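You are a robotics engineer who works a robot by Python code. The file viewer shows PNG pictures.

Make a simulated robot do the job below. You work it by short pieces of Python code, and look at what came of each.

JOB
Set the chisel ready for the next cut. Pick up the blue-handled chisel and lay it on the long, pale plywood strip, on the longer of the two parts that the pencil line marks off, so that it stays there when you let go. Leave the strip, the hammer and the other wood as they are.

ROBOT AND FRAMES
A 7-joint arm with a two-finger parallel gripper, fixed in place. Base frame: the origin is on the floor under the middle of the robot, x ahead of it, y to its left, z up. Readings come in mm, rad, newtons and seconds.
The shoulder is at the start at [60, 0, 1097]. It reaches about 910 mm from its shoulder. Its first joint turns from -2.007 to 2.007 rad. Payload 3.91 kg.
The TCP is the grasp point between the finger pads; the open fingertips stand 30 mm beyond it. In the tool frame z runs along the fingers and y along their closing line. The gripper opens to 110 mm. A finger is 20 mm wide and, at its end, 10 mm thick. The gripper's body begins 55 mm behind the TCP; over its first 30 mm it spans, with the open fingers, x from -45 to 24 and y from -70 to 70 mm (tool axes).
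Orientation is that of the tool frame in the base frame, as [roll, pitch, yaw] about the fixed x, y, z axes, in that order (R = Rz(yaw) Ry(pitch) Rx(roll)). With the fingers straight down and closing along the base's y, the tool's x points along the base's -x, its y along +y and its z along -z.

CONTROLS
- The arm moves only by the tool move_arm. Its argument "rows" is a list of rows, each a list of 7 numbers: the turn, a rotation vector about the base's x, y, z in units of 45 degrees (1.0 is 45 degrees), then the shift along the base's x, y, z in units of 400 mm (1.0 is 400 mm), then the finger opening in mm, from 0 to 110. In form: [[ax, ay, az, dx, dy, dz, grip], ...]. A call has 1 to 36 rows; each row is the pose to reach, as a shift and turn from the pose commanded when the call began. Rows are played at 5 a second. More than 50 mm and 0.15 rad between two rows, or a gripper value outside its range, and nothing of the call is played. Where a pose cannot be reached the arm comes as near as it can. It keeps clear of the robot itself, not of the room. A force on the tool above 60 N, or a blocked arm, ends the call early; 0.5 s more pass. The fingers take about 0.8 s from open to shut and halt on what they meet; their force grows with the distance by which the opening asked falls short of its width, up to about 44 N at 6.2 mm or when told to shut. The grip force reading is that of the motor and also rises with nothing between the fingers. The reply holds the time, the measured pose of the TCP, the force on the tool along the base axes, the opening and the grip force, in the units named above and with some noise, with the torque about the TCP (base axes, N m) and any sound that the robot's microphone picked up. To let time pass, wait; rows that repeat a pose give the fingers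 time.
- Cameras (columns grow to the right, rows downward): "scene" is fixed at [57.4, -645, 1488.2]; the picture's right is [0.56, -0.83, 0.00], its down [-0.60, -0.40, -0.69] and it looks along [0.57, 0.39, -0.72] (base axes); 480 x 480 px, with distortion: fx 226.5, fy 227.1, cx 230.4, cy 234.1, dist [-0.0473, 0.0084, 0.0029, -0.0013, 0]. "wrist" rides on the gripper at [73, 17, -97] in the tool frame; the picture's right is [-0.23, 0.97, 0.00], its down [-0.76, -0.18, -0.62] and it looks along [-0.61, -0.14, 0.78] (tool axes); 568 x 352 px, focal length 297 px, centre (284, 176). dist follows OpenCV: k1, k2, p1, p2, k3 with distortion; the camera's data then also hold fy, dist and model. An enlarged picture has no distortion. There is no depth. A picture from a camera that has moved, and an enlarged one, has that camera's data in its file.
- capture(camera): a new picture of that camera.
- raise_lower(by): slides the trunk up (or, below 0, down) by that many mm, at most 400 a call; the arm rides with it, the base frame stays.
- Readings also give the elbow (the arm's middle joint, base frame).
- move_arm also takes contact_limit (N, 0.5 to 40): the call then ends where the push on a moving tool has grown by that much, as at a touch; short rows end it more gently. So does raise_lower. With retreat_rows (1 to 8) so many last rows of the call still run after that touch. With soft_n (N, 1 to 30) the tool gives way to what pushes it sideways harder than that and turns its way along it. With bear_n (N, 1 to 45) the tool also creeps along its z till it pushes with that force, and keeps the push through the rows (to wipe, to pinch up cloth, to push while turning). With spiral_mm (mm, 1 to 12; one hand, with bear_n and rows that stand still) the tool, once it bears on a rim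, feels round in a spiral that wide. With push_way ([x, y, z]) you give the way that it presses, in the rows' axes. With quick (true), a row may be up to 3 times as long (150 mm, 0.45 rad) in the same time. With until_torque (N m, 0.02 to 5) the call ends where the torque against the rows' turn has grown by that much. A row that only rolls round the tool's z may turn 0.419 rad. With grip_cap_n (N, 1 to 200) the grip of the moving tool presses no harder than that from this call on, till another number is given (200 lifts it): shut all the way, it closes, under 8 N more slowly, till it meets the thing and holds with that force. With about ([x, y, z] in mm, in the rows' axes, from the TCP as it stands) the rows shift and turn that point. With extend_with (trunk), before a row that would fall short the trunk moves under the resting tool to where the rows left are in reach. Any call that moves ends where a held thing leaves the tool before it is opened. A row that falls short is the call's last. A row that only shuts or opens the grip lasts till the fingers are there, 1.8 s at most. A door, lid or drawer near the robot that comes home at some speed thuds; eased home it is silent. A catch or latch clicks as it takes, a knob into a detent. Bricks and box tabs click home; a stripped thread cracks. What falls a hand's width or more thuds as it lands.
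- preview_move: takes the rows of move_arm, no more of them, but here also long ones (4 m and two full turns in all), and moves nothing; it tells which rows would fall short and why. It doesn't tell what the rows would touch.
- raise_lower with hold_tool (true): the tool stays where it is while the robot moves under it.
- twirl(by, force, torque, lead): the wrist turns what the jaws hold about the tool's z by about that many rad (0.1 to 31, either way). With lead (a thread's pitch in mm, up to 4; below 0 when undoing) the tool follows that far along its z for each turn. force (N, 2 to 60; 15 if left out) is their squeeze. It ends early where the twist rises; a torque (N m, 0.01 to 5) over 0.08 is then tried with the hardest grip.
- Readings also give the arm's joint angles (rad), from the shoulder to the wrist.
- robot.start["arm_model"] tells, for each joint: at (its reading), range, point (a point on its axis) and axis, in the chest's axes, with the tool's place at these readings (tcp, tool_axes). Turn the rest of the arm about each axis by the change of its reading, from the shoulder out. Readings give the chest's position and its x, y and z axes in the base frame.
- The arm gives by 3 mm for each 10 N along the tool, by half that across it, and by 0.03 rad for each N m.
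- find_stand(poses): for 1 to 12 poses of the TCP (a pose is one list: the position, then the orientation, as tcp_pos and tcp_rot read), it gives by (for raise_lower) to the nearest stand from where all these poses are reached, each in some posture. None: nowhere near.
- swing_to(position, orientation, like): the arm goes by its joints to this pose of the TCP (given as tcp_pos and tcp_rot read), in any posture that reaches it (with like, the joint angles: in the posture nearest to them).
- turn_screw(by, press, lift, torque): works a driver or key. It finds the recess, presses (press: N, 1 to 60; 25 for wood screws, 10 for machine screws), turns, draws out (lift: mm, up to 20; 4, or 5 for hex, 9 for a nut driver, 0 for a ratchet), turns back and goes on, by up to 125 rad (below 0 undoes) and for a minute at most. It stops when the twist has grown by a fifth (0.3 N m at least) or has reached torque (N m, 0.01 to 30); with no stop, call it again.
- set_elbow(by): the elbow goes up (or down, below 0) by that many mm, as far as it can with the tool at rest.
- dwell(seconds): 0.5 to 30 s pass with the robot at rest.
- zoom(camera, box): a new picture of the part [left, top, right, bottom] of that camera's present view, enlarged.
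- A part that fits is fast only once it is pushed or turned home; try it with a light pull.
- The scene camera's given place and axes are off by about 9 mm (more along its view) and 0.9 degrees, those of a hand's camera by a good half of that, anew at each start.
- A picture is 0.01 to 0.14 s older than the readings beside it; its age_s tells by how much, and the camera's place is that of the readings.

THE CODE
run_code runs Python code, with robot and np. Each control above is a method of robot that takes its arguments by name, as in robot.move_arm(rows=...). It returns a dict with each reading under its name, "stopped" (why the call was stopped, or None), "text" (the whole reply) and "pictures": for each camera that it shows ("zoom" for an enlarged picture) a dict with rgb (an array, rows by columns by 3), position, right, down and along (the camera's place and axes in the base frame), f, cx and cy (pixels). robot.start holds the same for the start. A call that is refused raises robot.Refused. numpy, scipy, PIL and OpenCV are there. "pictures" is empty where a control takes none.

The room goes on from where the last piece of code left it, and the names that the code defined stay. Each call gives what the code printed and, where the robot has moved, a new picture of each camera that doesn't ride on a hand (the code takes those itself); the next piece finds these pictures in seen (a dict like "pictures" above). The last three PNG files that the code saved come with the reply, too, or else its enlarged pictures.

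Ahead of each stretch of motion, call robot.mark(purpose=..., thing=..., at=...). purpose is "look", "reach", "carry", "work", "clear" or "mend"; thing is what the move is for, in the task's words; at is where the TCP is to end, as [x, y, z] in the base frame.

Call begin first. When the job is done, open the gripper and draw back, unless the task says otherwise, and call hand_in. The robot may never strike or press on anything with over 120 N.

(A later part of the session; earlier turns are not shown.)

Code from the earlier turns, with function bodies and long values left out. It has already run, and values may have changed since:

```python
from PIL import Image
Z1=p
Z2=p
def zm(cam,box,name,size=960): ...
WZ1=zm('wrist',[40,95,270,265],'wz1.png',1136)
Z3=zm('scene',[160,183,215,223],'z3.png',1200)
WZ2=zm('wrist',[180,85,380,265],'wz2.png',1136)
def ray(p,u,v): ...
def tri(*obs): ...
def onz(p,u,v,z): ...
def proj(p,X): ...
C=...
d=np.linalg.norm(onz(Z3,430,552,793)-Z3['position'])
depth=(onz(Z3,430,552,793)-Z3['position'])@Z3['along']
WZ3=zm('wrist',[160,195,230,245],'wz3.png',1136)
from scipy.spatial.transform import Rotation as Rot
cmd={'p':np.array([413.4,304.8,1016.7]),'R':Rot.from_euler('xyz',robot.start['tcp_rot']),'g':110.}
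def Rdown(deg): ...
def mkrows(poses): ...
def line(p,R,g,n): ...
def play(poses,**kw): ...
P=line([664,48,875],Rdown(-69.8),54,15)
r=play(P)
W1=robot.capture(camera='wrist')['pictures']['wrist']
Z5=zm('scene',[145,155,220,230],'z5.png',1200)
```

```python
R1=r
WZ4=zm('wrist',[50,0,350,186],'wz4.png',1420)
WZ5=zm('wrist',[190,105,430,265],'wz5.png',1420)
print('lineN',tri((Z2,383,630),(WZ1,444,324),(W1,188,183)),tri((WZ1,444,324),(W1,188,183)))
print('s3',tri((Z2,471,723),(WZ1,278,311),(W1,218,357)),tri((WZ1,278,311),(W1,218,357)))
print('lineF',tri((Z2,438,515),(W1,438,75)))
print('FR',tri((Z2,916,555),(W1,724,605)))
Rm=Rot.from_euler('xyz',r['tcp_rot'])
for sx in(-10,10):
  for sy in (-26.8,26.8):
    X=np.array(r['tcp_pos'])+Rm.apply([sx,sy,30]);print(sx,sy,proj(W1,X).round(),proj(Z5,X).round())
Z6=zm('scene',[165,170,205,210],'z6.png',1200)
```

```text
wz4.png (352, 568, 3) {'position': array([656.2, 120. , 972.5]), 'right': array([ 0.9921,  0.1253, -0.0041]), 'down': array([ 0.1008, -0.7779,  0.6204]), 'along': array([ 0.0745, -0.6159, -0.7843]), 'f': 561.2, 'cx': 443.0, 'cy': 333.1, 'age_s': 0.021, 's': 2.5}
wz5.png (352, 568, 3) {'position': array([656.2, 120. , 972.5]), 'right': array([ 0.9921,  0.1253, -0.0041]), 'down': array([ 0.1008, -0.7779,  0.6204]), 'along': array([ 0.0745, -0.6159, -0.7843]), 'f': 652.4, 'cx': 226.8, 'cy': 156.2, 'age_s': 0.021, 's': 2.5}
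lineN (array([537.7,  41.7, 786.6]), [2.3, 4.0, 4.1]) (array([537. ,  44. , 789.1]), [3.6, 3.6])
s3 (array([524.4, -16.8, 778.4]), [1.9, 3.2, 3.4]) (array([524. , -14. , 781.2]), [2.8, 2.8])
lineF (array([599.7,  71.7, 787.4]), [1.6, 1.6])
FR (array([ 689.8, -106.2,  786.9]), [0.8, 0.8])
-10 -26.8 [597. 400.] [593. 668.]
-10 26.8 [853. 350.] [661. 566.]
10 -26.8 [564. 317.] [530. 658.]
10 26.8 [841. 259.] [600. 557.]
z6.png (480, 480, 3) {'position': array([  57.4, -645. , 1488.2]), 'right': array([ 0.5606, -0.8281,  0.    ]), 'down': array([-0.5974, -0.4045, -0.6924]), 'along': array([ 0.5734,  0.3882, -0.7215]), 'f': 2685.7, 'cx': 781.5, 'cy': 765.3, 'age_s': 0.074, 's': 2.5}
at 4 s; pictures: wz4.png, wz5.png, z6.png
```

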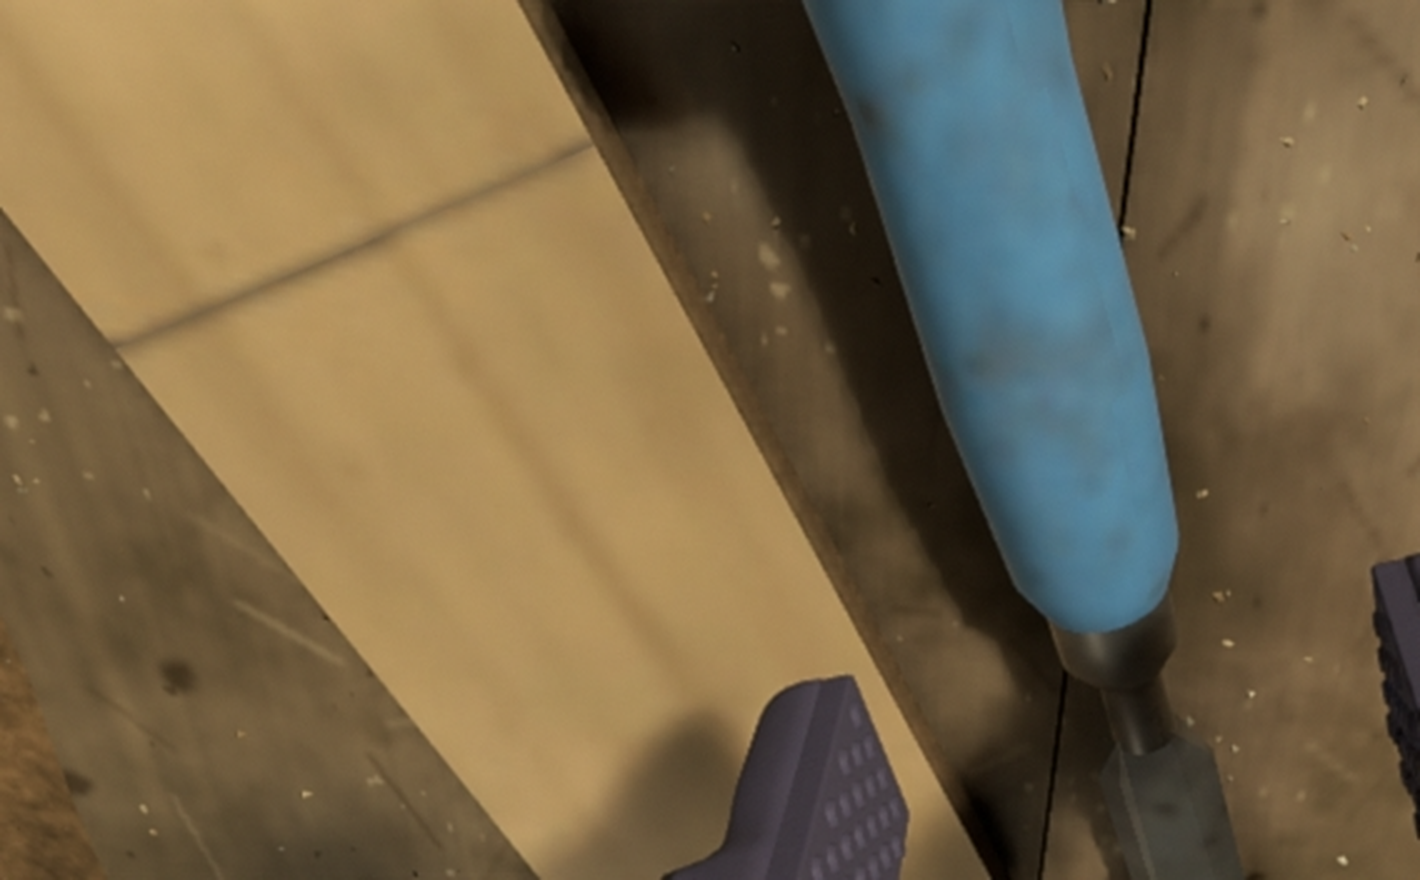

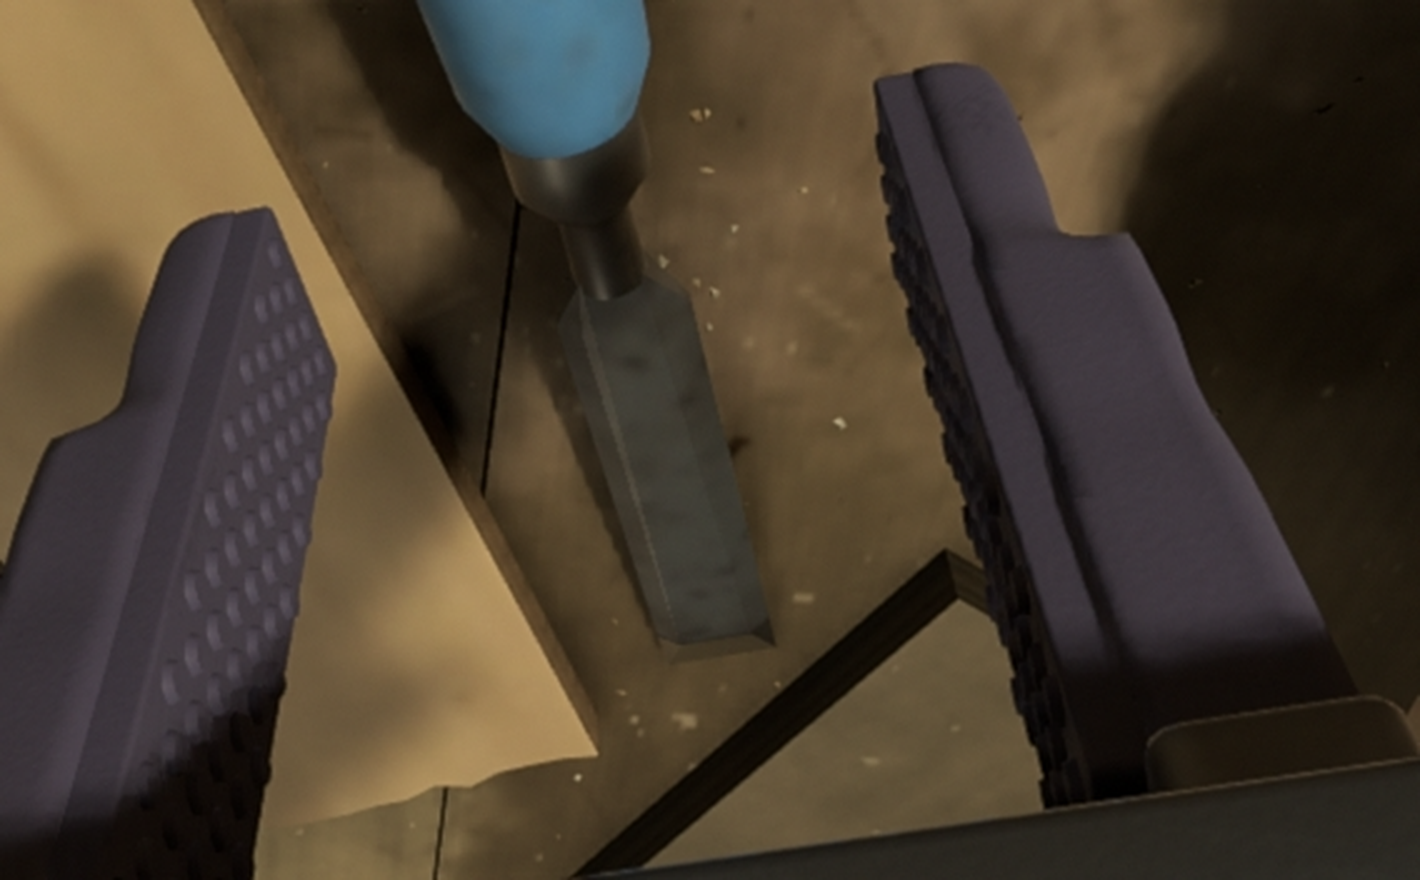

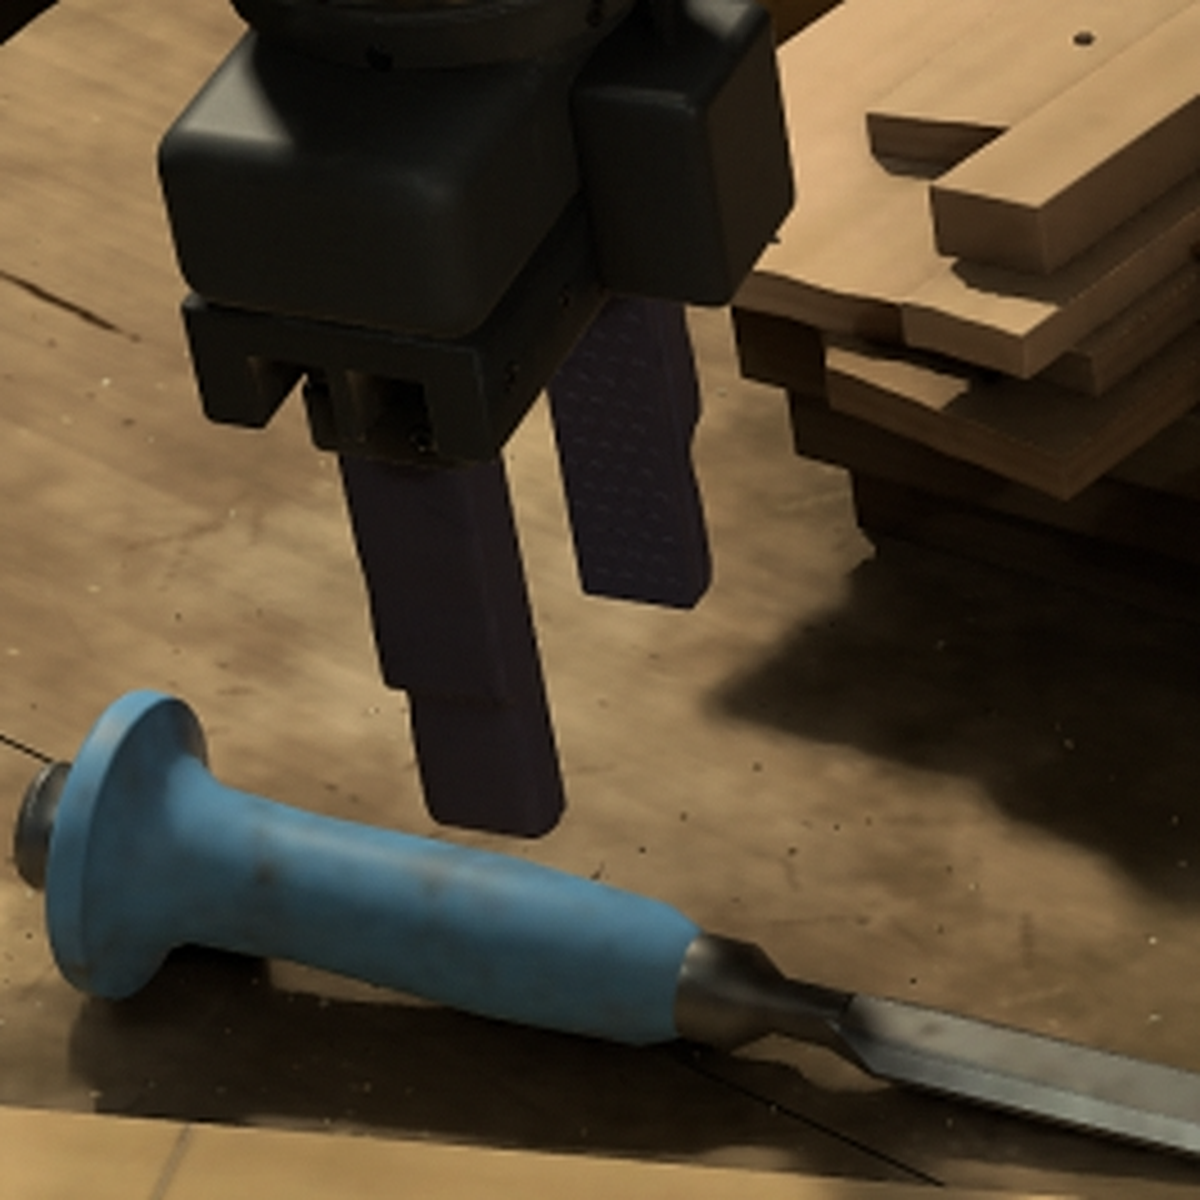

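```python
from scipy.optimize import least_squares
T0=(np.array(robot.start['tcp_pos']),Rot.from_euler('xyz',robot.start['tcp_rot']))
T1=(np.array(R1['tcp_pos']),Rot.from_euler('xyz',R1['tcp_rot']))
for p in (WZ1,WZ2,WZ3): p['T']=T0
for p in (W1,WZ4,WZ5): p['T']=T1
def corr(p,x):
    q=dict(p)
    if 'T' in p:
        R=p['T'][1];dR=Rot.from_rotvec(R.apply(x[9:12]));dp=R.apply(x[6:9])
    else: dR=Rot.from_rotvec(x[3:6]);dp=x[0:3]
    q['position']=p['position']+dp
    for k in('right','down','along'): q[k]=dR.apply(np.array(p[k]))
    return q
pts={k:[(Z2,*a),(WZ1,*b)] for k,(a,b) in C.items()}
pts['lineN'].append((WZ4,114,347));pts['s3'].append((WZ4,177,677))
pts['lineF']=[(Z3,246,700),(WZ4,594,144)]
pts['FR']=[(Z3,1119,773),(WZ5,598,754)]
pts['tipF']=[(Z3,1120,699),(WZ5,775,645)]
pts['tipN']=[(Z3,1096,750),(WZ5,668,664)]
pts['board']=[(Z3,1088,570),(WZ5,956,597)]
pts['dust']=[(Z3,1163,763),(WZ5,685,720)]
pts['cap']=[(Z3,128,481),(WZ3,760,320)]
fing=[(WZ5,T1,1,-26.8,270,208),(WZ5,T1,-1,-26.8,336,368),(WZ5,T1,1,26.8,876,80),(Z6,T1,1,26.8,585,594),(Z6,T1,-1,26.8,692,608),(Z6,T1,-1,-26.8,566,803),
(WZ1,T0,1,-55,664,243),(WZ1,T0,-1,-55,726,358),(WZ2,T0,1,55,1042,86),(WZ2,T0,-1,55,1040,222)]
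names=list(pts)
def res(x):
    o=list(x[0:3]/7)+list(x[3:6]/0.011)+list(x[6:9]/4)+list(x[9:12]/0.007)+[(x[12]-30)/.7,(x[13]-10)/1]
    def e(p,X,u,v,sig):
        q=corr(p,x);dep=(X-q['position'])@q['along']
        return list((proj(q,X)-[u,v])/q['s']/q['f']*dep/sig)
    for p,T,sx,y,u,v in fing: o+=e(p,T[0]+T[1].apply([sx*x[13],y,x[12]]),u,v,0.5)
    for i,k in enumerate(names):
        X=x[16+3*i:19+3*i]
        for p,u,v in pts[k]: o+=e(p,X,u,v,0.6 if k!='cap' else 2)
        if k in('NL','FL','NR','FR','lineN','lineF'): o.append((X[2]-x[14])/0.5)
        if k in('s1','s2','s3','dust'): o.append((X[2]-x[15])/0.5)
    return np.array(o)
x0=np.r_[np.zeros(12),30,10,785,776,np.concatenate([tri(*pts[k])[0] for k in names])]
S=least_squares(res,x0,x_scale='jac');xs=S.x
sd=np.sqrt(np.diag(np.linalg.inv(S.jac.T@S.jac)))
np.set_printoptions(suppress=True)
print(S.cost,len(S.fun),xs[:16].round(3),sd[:16].round(3))
PT={k:xs[16+3*i:19+3*i] for i,k in enumerate(names)}
for k in PT: print(k,PT[k].round(1))
# handle axis: intersect scene rays with the plane through the wrist camera and the handle's midline
q=corr(WZ4,xs);o,d1=ray(q,935,10);_,d2=ray(q,1095,560);n=np.cross(d1,d2)
for k,uv in {'flange':(192,495),'neck':(290,519),'mid':(430,552),'front':(560,586),'ferrule':(610,598),'shank':(695,615)}.items():
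    a,d=ray(corr(Z3,xs),*uv);PT[k]=a+d*((o-a)@n)/(d@n);print(k,PT[k].round(1))
```

```text
13.804090525983481 120 [ -0.553  -2.391   1.179   0.005   0.002   0.008   7.768  -0.321   3.01
   0.001  -0.009   0.001  29.923   9.477 787.716 779.334] [4.446 3.212 4.159 0.003 0.004 0.003 0.426 0.323 0.866 0.002 0.003 0.002
 0.688 0.18  0.882 0.911]
NL [472.2 166.6 787.4]
FL [535.1 200.2 787.8]
NR [ 621.5 -131.7  787.9]
lineN [532.3  46.8 787.7]
s1 [523.7 235.8 779.4]
s2 [540.5 226.6 779.4]
s3 [519.3 -11.9 779.3]
chip1a [586.4 216.1 782. ]
chip1b [574.3 184.4 782. ]
chip2a [594.7 210.4 781.1]
chip2b [587.9 183.5 781.6]
lineF [596.4  79.3 787.8]
FR [686.2 -97.8 787.8]
tipF [714.  -75.6 779.5]
tipN [696.5 -82.4 779.8]
board [736.5 -49.6 790.3]
dust [702.  -97.2 779.3]
cap [622.8 138.5 808. ]
flange [628.6 125.  805.3]
neck [637.  102.8 802.7]
mid [648.9  71.2 799.3]
front [659.8  42.1 795.4]
ferrule [664.   30.9 794.1]
shank [671.3  11.9 792.9]
at 4 s; pictures: none, as the robot has not moved
```

```python
G=np.array([653.0,59.8,814.5])
robot.mark(purpose="reach",thing="blue-handled chisel",at=G.tolist())
P=line(G,Rdown(-69.4),46,7)
r=play(P+[(G,Rdown(-69.4),0)],grip_cap_n=35)
RG=r
def wshot(r,name):
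    W=robot.capture(camera='wrist')['pictures']['wrist'];W['s']=2.5;W['T']=(np.array(r['tcp_pos']),Rot.from_euler('xyz',r['tcp_rot']))
    Image.fromarray(W['rgb']).resize((1420,880),Image.LANCZOS).save(name);return W
W2=wshot(r,'w2.png')
Z7=zm('scene',[160,183,215,223],'z7.png',1200)
```

```text
time_s: 6.4
tcp_pos: [653.5, 60.7, 816.5]
tcp_rot: [-3.139, -0.004, 1.929]
wrist_force: [0.0, -0.3, -0.4]
ft_torque: [-0.02, 0.01, -0.02]
width: 25.5
finger_force: 35.0
joint angles: [-0.229, 1.134, -0.237, 1.309, 0.323, 0.74, 1.098]
elbow: [420.2, 73.5, 1229.1]
joints allow a turn about the tool's z of: [2.269, -4.887]
trunk travel left (down, up): [-682.0, 308.0]
chest position: [0.1, -0.2, 1096.8]
chest axes: [[1.0, 0.0, -0.0001], [0.0, 1.0, 0.0], [0.0001, 0.0, 1.0]]
z7.png (480, 480, 3) {'position': array([  57.4, -645. , 1488.2]), 'right': array([ 0.5606, -0.8281,  0.    ]), 'down': array([-0.5974, -0.4045, -0.6924]), 'along': array([ 0.5734,  0.3882, -0.7215]), 'f': 1961.3, 'cx': 613.3, 'cy': 510.7, 'age_s': 0.093, 's': 2.5}
at 6 s; pictures: scene, w2.png, z7.png
```

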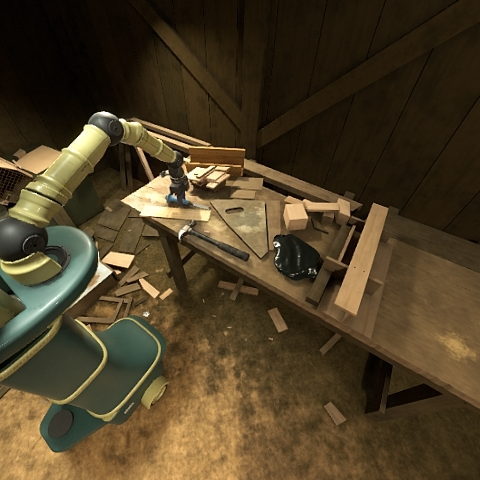

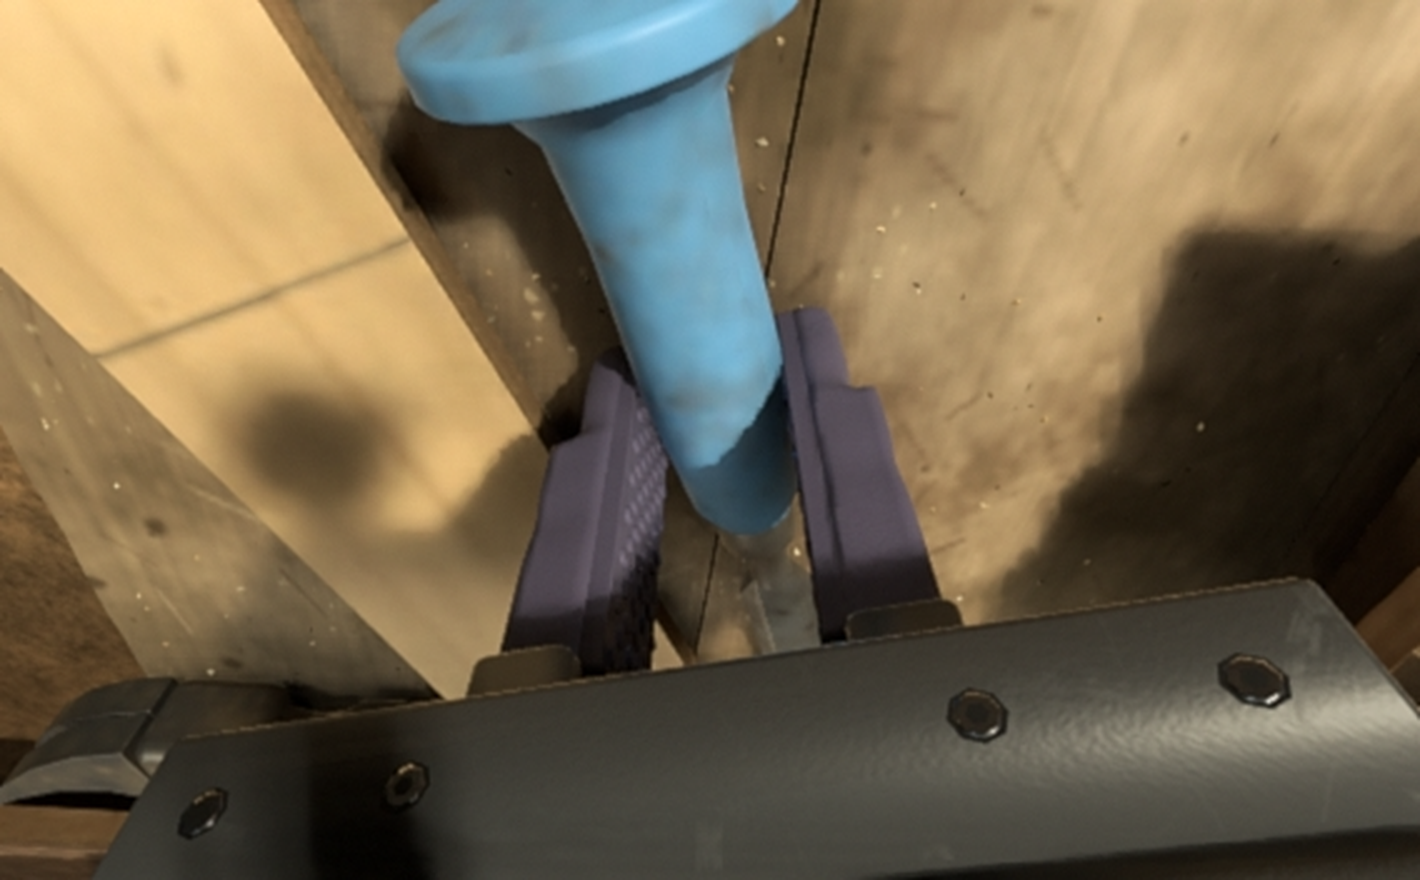

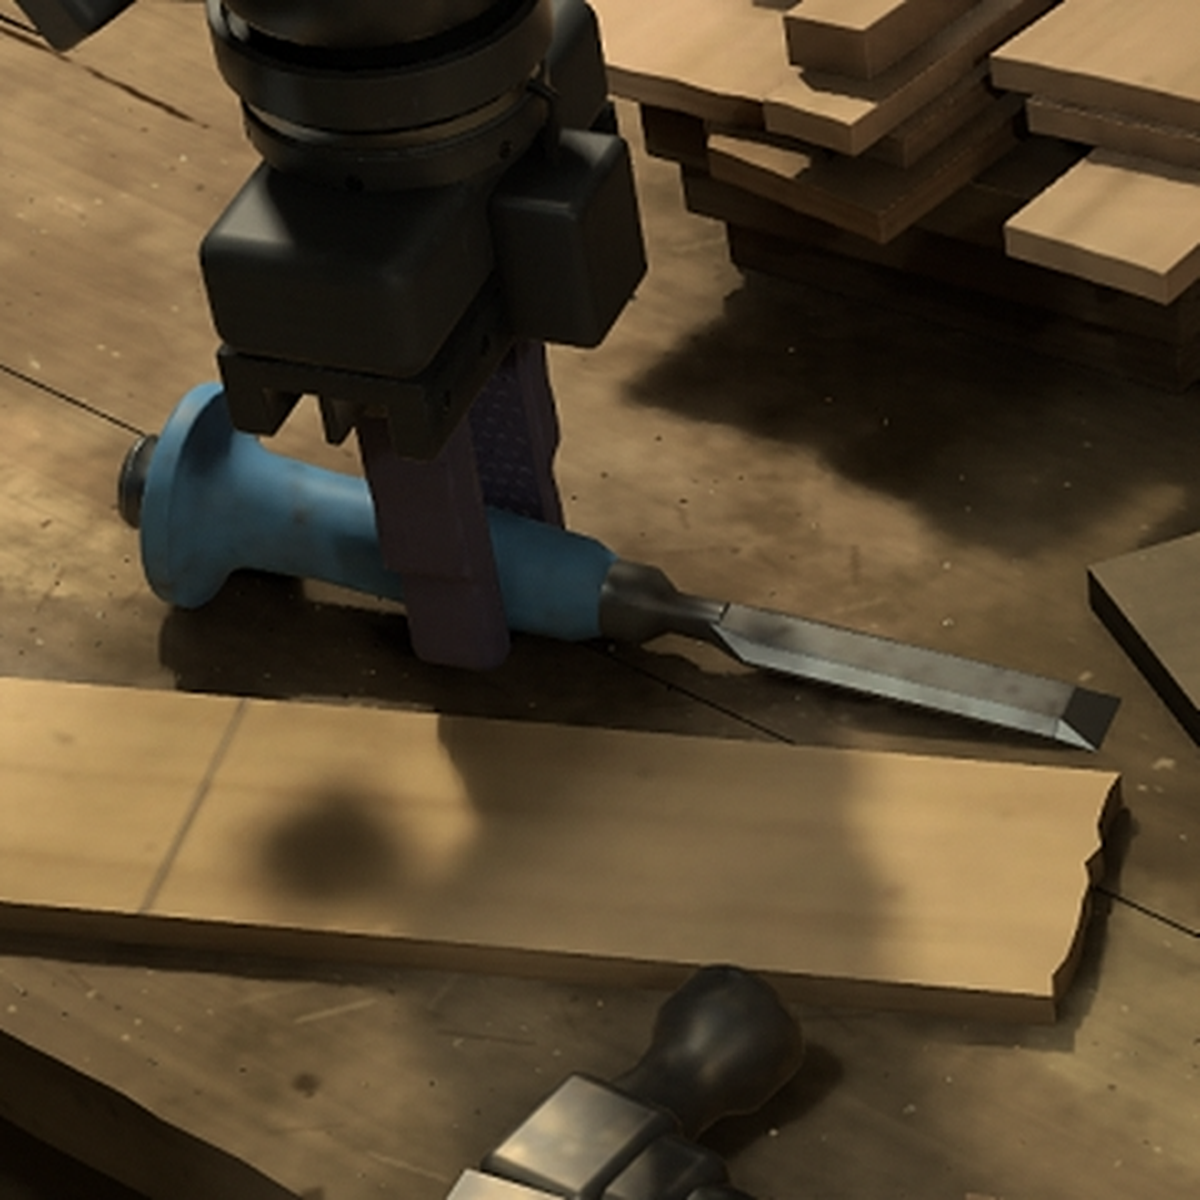

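```python
L=(PT['lineN']+PT['lineF'])/2;E=(PT['NR']+PT['FR'])/2
u=(E-L);u[2]=0;u/=np.linalg.norm(u);nn=np.array([-u[1],u[0],0])
ang=np.degrees(np.arctan2(u[1],u[0]))
D=L+u*(69+16);D[2]=823.0
b1=onz(corr(Z1,xs),642,338,790.3);b2=onz(corr(Z1,xs),770,500,790.3)
tipc=D+u*149+nn*9.5;e=(b2-b1)/np.linalg.norm(b2-b1)
print(ang,D,'tip clearance to board',np.cross(e,tipc-b1)[2])
RD=Rot.from_rotvec(nn*0.015)*Rdown(ang)
print('tip dir',RD.apply([-1,0,0]))
robot.mark(purpose="carry",thing="blue-handled chisel",at=D.round(1).tolist())
A=cmd['p'].copy();B=D+[0,0,9];N=12;P=[]
rv=(RD*cmd['R'].inv()).as_rotvec()
for i in range(1,N+1):
    t=0.5-0.5*np.cos(np.pi*i/N)
    p=(1-t)**3*A+3*(1-t)**2*t*(A+[0,0,60])+3*(1-t)*t*t*(B+[0,0,45])+t**3*B
    P.append((p,Rot.from_rotvec(rv*(3*t*t-2*t**3))*cmd['R'],0))
r=play(P)
W3=wshot(r,'w3.png')
Z8=zm('scene',[155,183,220,233],'z8.png',1200)
```

```text
-63.28405690921465 [602.59814941 -12.89027229 823.        ] tip clearance to board -11.604209839462158
tip dir [ 0.44951699 -0.89314584 -0.01499944]
time_s: 9.1
tcp_pos: [602.7, -14.0, 832.7]
tcp_rot: [-3.139, -0.01, 2.033]
wrist_force: [0.1, -0.8, 1.0]
ft_torque: [-0.02, 0.02, 0.01]
width: 25.4
finger_force: 34.2
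joint angles: [-0.086, 0.997, -0.182, 1.583, 0.291, 0.595, 0.852]
elbow: [405.9, 23.6, 1279.0]
joints allow a turn about the tool's z of: [2.793, -4.887]
trunk travel left (down, up): [-682.0, 308.0]
chest position: [0.2, -0.2, 1096.9]
chest axes: [[1.0, 0.0, -0.0002], [0.0, 1.0, 0.0], [0.0002, 0.0, 1.0]]
z8.png (480, 480, 3) {'position': array([  57.4, -645. , 1488.2]), 'right': array([ 0.5606, -0.8281,  0.    ]), 'down': array([-0.5974, -0.4045, -0.6924]), 'along': array([ 0.5734,  0.3882, -0.7215]), 'f': 1658.5, 'cx': 556.0, 'cy': 432.5, 'age_s': 0.053, 's': 2.5}
at 9 s; pictures: scene, w3.png, z8.png
```

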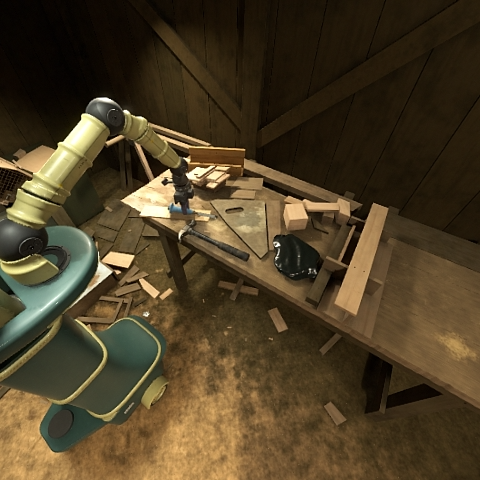

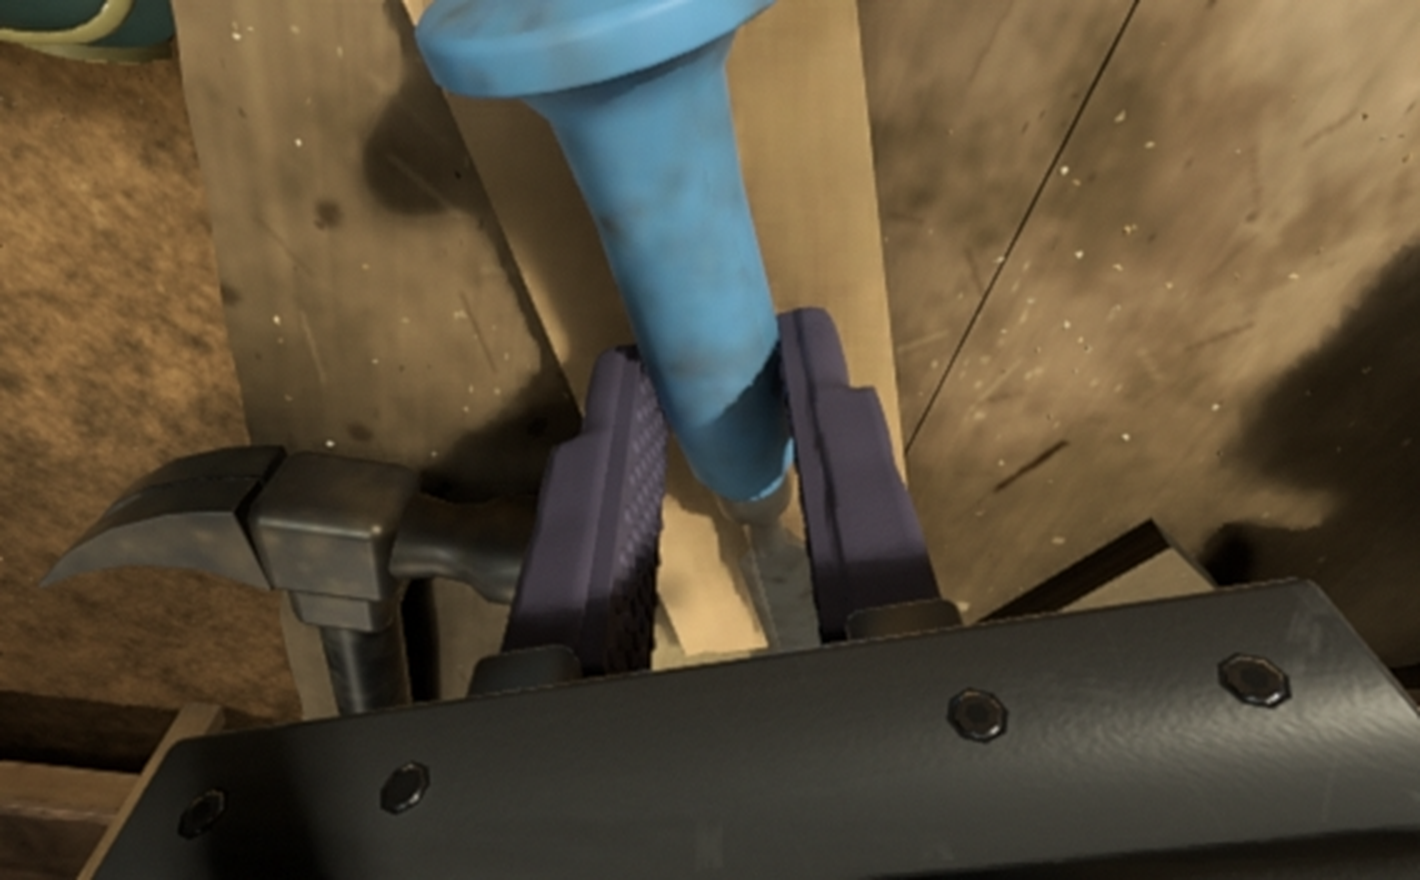

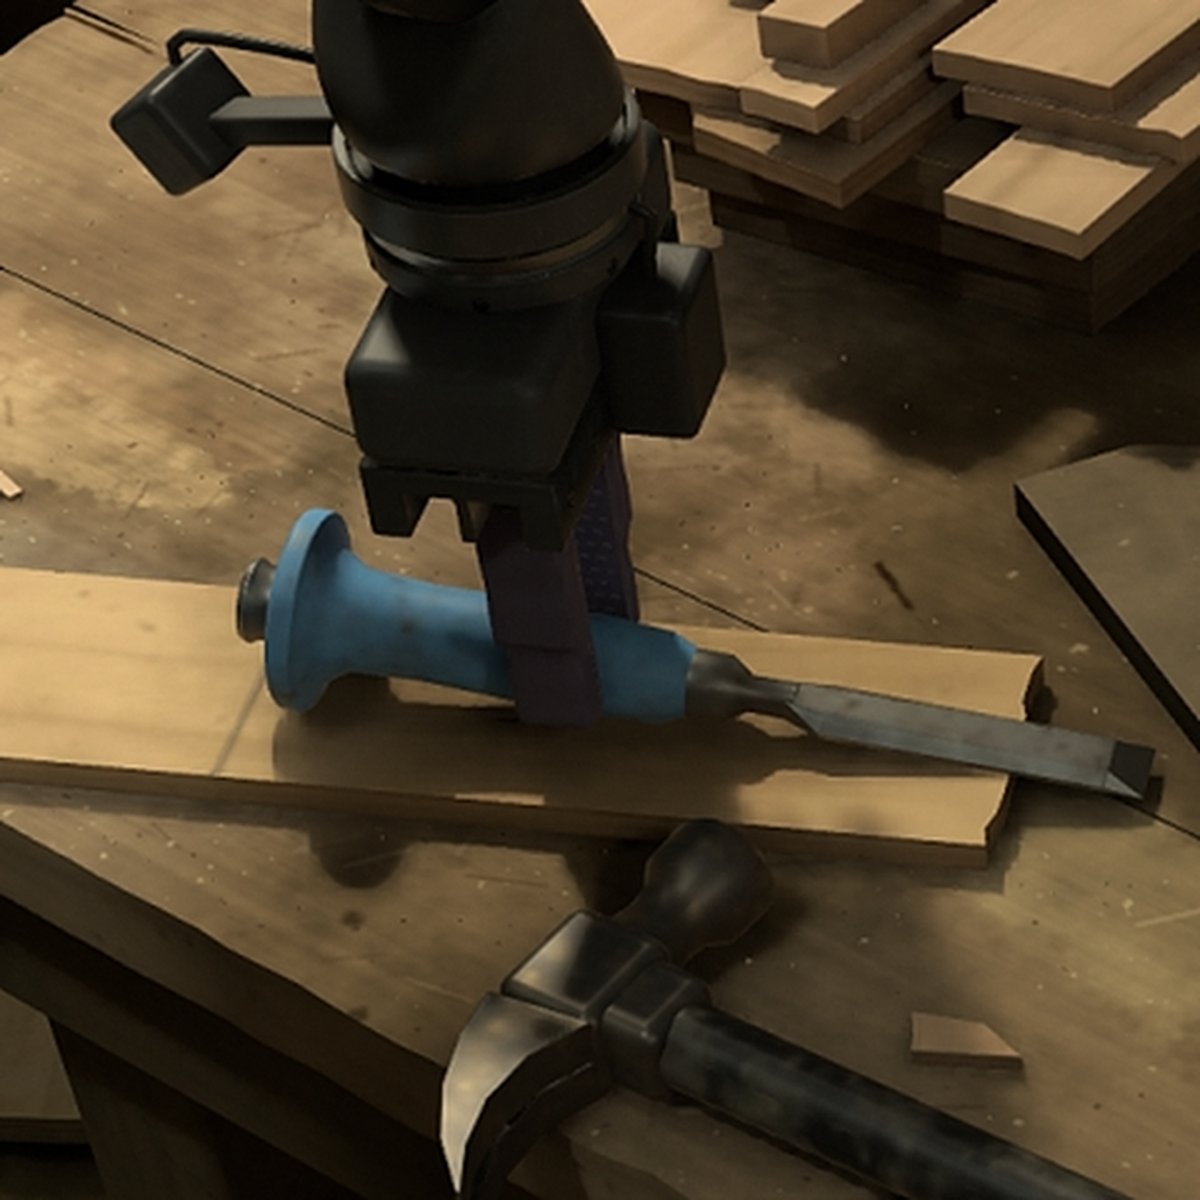

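```python
q=corr(Z8,xs);o=np.array(r['tcp_pos'])
for k,uv in {'flange':(307,609),'ferrule':(692,682),'tip':(1148,773),'cap':(246,600)}.items():
    a,d=ray(q,*uv);X=a+d*((o-a)@nn)/(d@nn);print(k,X.round(1),'along',round((X-L)@u,1),'across',round((X-L)@nn,1),'above strip',round(X[2]-787.7,1))
print('before: flange',PT['flange'][2]-779.3,'ferrule',PT['ferrule'][2]-779.3)
print('spot before',tri((corr(Z7,xs),301,516),(corr(W2,xs),604,254)),'now',tri((q,406,626),(corr(W3,xs),612,222)))
```

```text
flange [572.   47.  814.3] along 17.8 across -0.4 above strip 26.6
ferrule [616.4 -41.3 801. ] along 116.6 across -0.4 above strip 13.3
tip [ 669.  -145.8  783.7] along 233.6 across -0.4 above strip -4.0
cap [564.9  61.1 815.6] along 1.9 across -0.4 above strip 27.9
before: flange 26.02500607547381 ferrule 14.802833558595694
spot before (array([631.7,  93. , 810.7]), [0.8, 0.8]) now (array([578.1,  17.3, 818.5]), [0.0, 0.0])
at 9 s; pictures: none, as the robot has not moved
```

```python
for k in('FR','NR','lineN'): print(k,proj(q,PT[k]).round())
B=cmd['p'].copy()
robot.mark(purpose="carry",thing="blue-handled chisel",at=(B-[0,0,2]).round(1).tolist())
r=play([(B-[0,0,1.0*i],RD,0) for i in range(1,9)],contact_limit=2.5)
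W4=wshot(r,'w4.png')
Z9=zm('scene',[155,183,220,233],'z9.png',1200)
```

```text
FR [1040.  656.]
NR [987. 845.]
lineN [216. 774.]
time_s: 10.7
tcp_pos: [604.0, -12.4, 829.1]
tcp_rot: [-3.139, -0.01, 2.033]
wrist_force: [0.2, -0.3, -1.7]
ft_torque: [-0.02, 0.02, -0.01]
width: 25.4
finger_force: 35.0
joint angles: [-0.089, 1.0, -0.18, 1.585, 0.293, 0.588, 0.853]
elbow: [403.4, 23.3, 1275.3]
joints allow a turn about the tool's z of: [2.793, -4.887]
trunk travel left (down, up): [-682.0, 308.0]
chest position: [0.3, -0.2, 1096.8]
chest axes: [[1.0, 0.0, -0.0003], [0.0, 1.0, 0.0], [0.0003, 0.0, 1.0]]
stopped in row 5: the force on the tool changed by as much as was asked; the commanded pose now lies on the row's line, as far along as the tool got
z9.png (480, 480, 3) {'position': array([  57.4, -645. , 1488.2]), 'right': array([ 0.5606, -0.8281,  0.    ]), 'down': array([-0.5974, -0.4045, -0.6924]), 'along': array([ 0.5734,  0.3882, -0.7215]), 'f': 1658.5, 'cx': 556.0, 'cy': 432.5, 'age_s': 0.075, 's': 2.5}
at 11 s; pictures: scene, w4.png, z9.png
```

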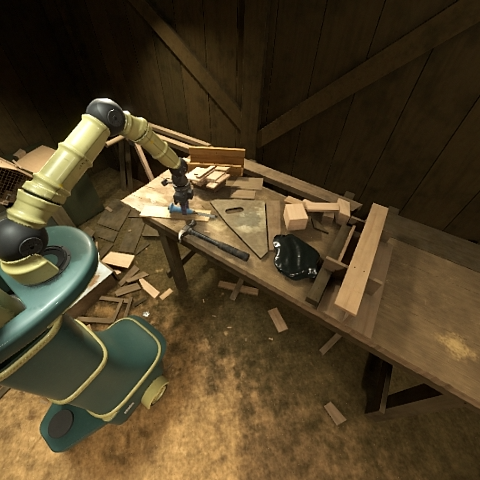

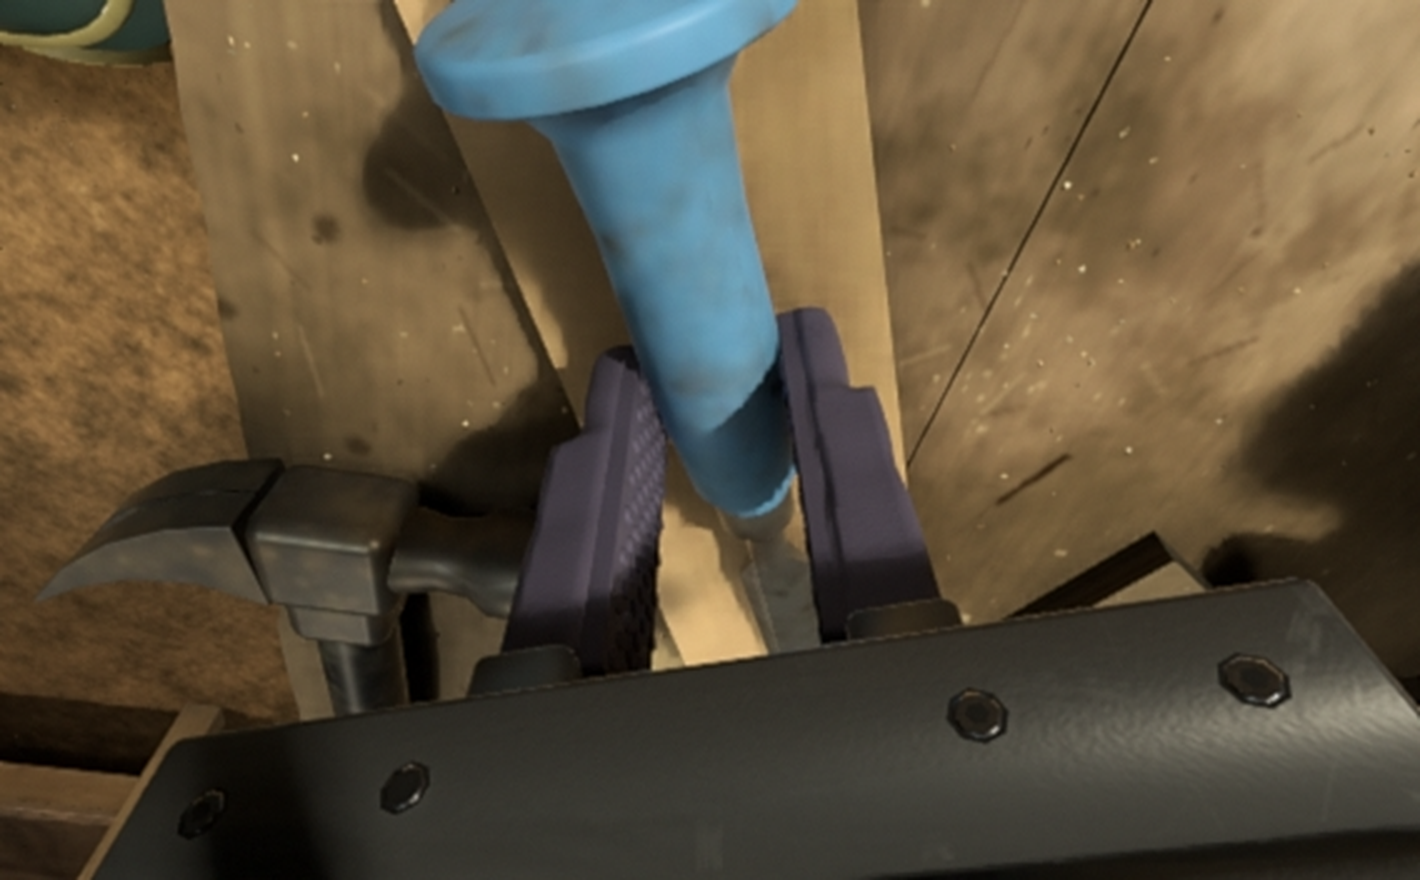

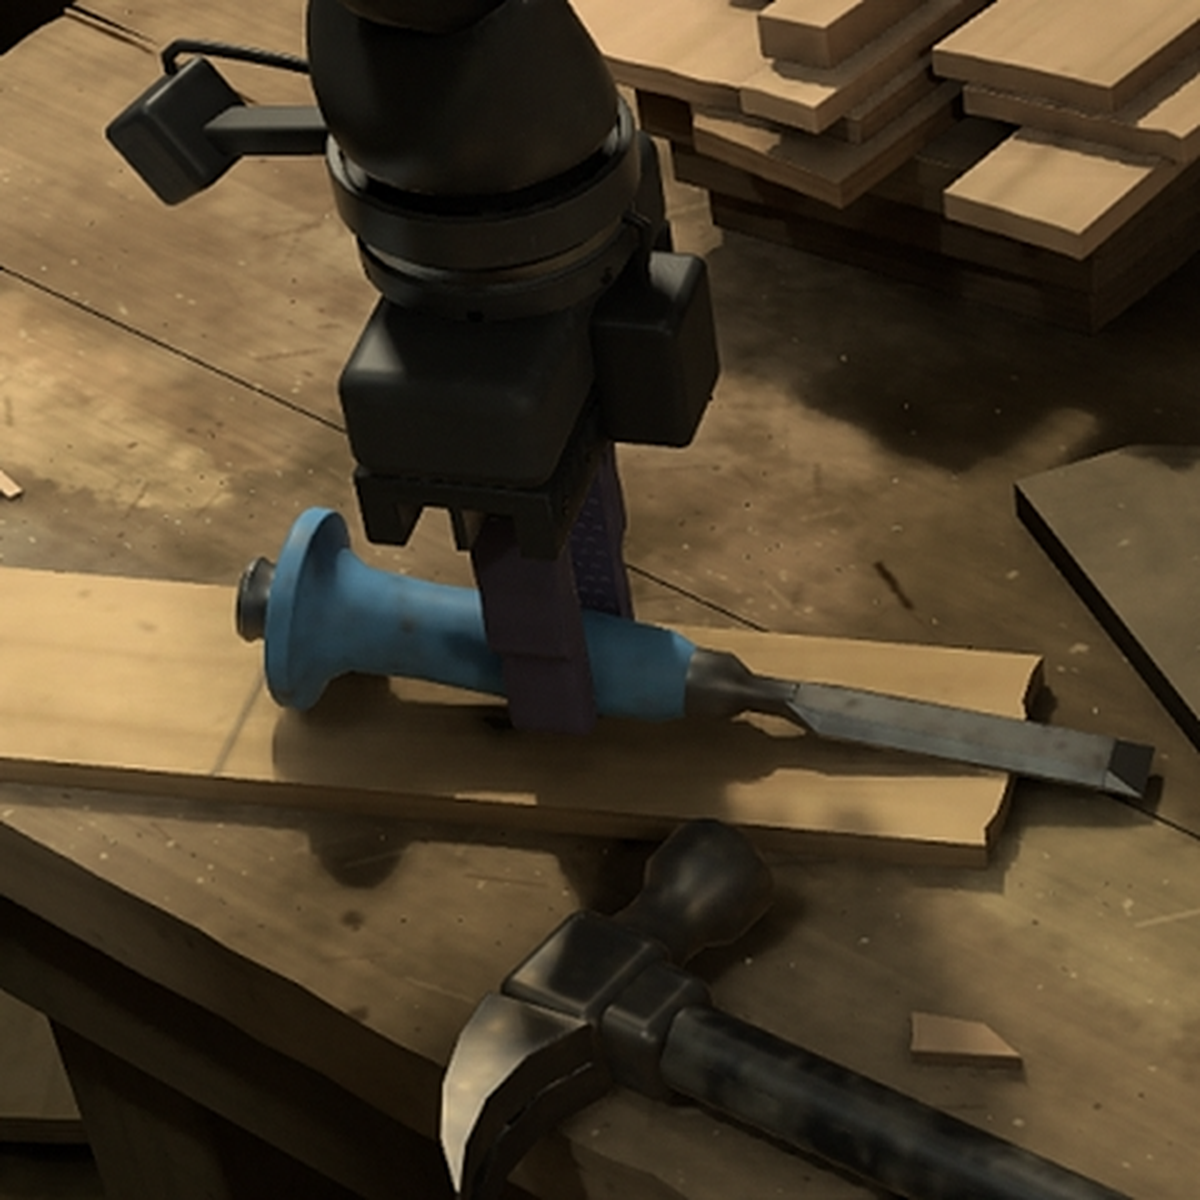

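```python
A=cmd['p'].copy();Rc=cmd['R']
U=A+[0,0,130]
robot.mark(purpose="clear",thing="blue-handled chisel",at=U.round(1).tolist())
cmd['g']=56
r=play([(A,Rc,56)]+line(U,Rc,80,9))
W5=wshot(r,'w5.png')
Z10=zm('scene',[155,183,220,233],'z10.png',1200)
```

```text
time_s: 13.2
tcp_pos: [602.1, -13.4, 959.8]
tcp_rot: [3.139, -0.018, 2.033]
wrist_force: [0.4, -0.3, -0.1]
ft_torque: [0.0, 0.01, 0.05]
width: 79.9
finger_force: 0.0
joint angles: [-0.119, 0.766, -0.236, 1.587, 0.246, 0.826, 0.887]
elbow: [356.2, 25.9, 1349.4]
joints allow a turn about the tool's z of: [2.618, -4.887]
trunk travel left (down, up): [-682.0, 308.0]
chest position: [0.1, -0.1, 1096.8]
chest axes: [[1.0, 0.0, -0.0001], [0.0, 1.0, -0.0001], [0.0001, 0.0001, 1.0]]
z10.png (480, 480, 3) {'position': array([  57.4, -645. , 1488.2]), 'right': array([ 0.5606, -0.8281,  0.    ]), 'down': array([-0.5974, -0.4045, -0.6924]), 'along': array([ 0.5734,  0.3882, -0.7215]), 'f': 1658.5, 'cx': 556.0, 'cy': 432.5, 'age_s': 0.085, 's': 2.5}
at 13 s; pictures: scene, w5.png, z10.png
```

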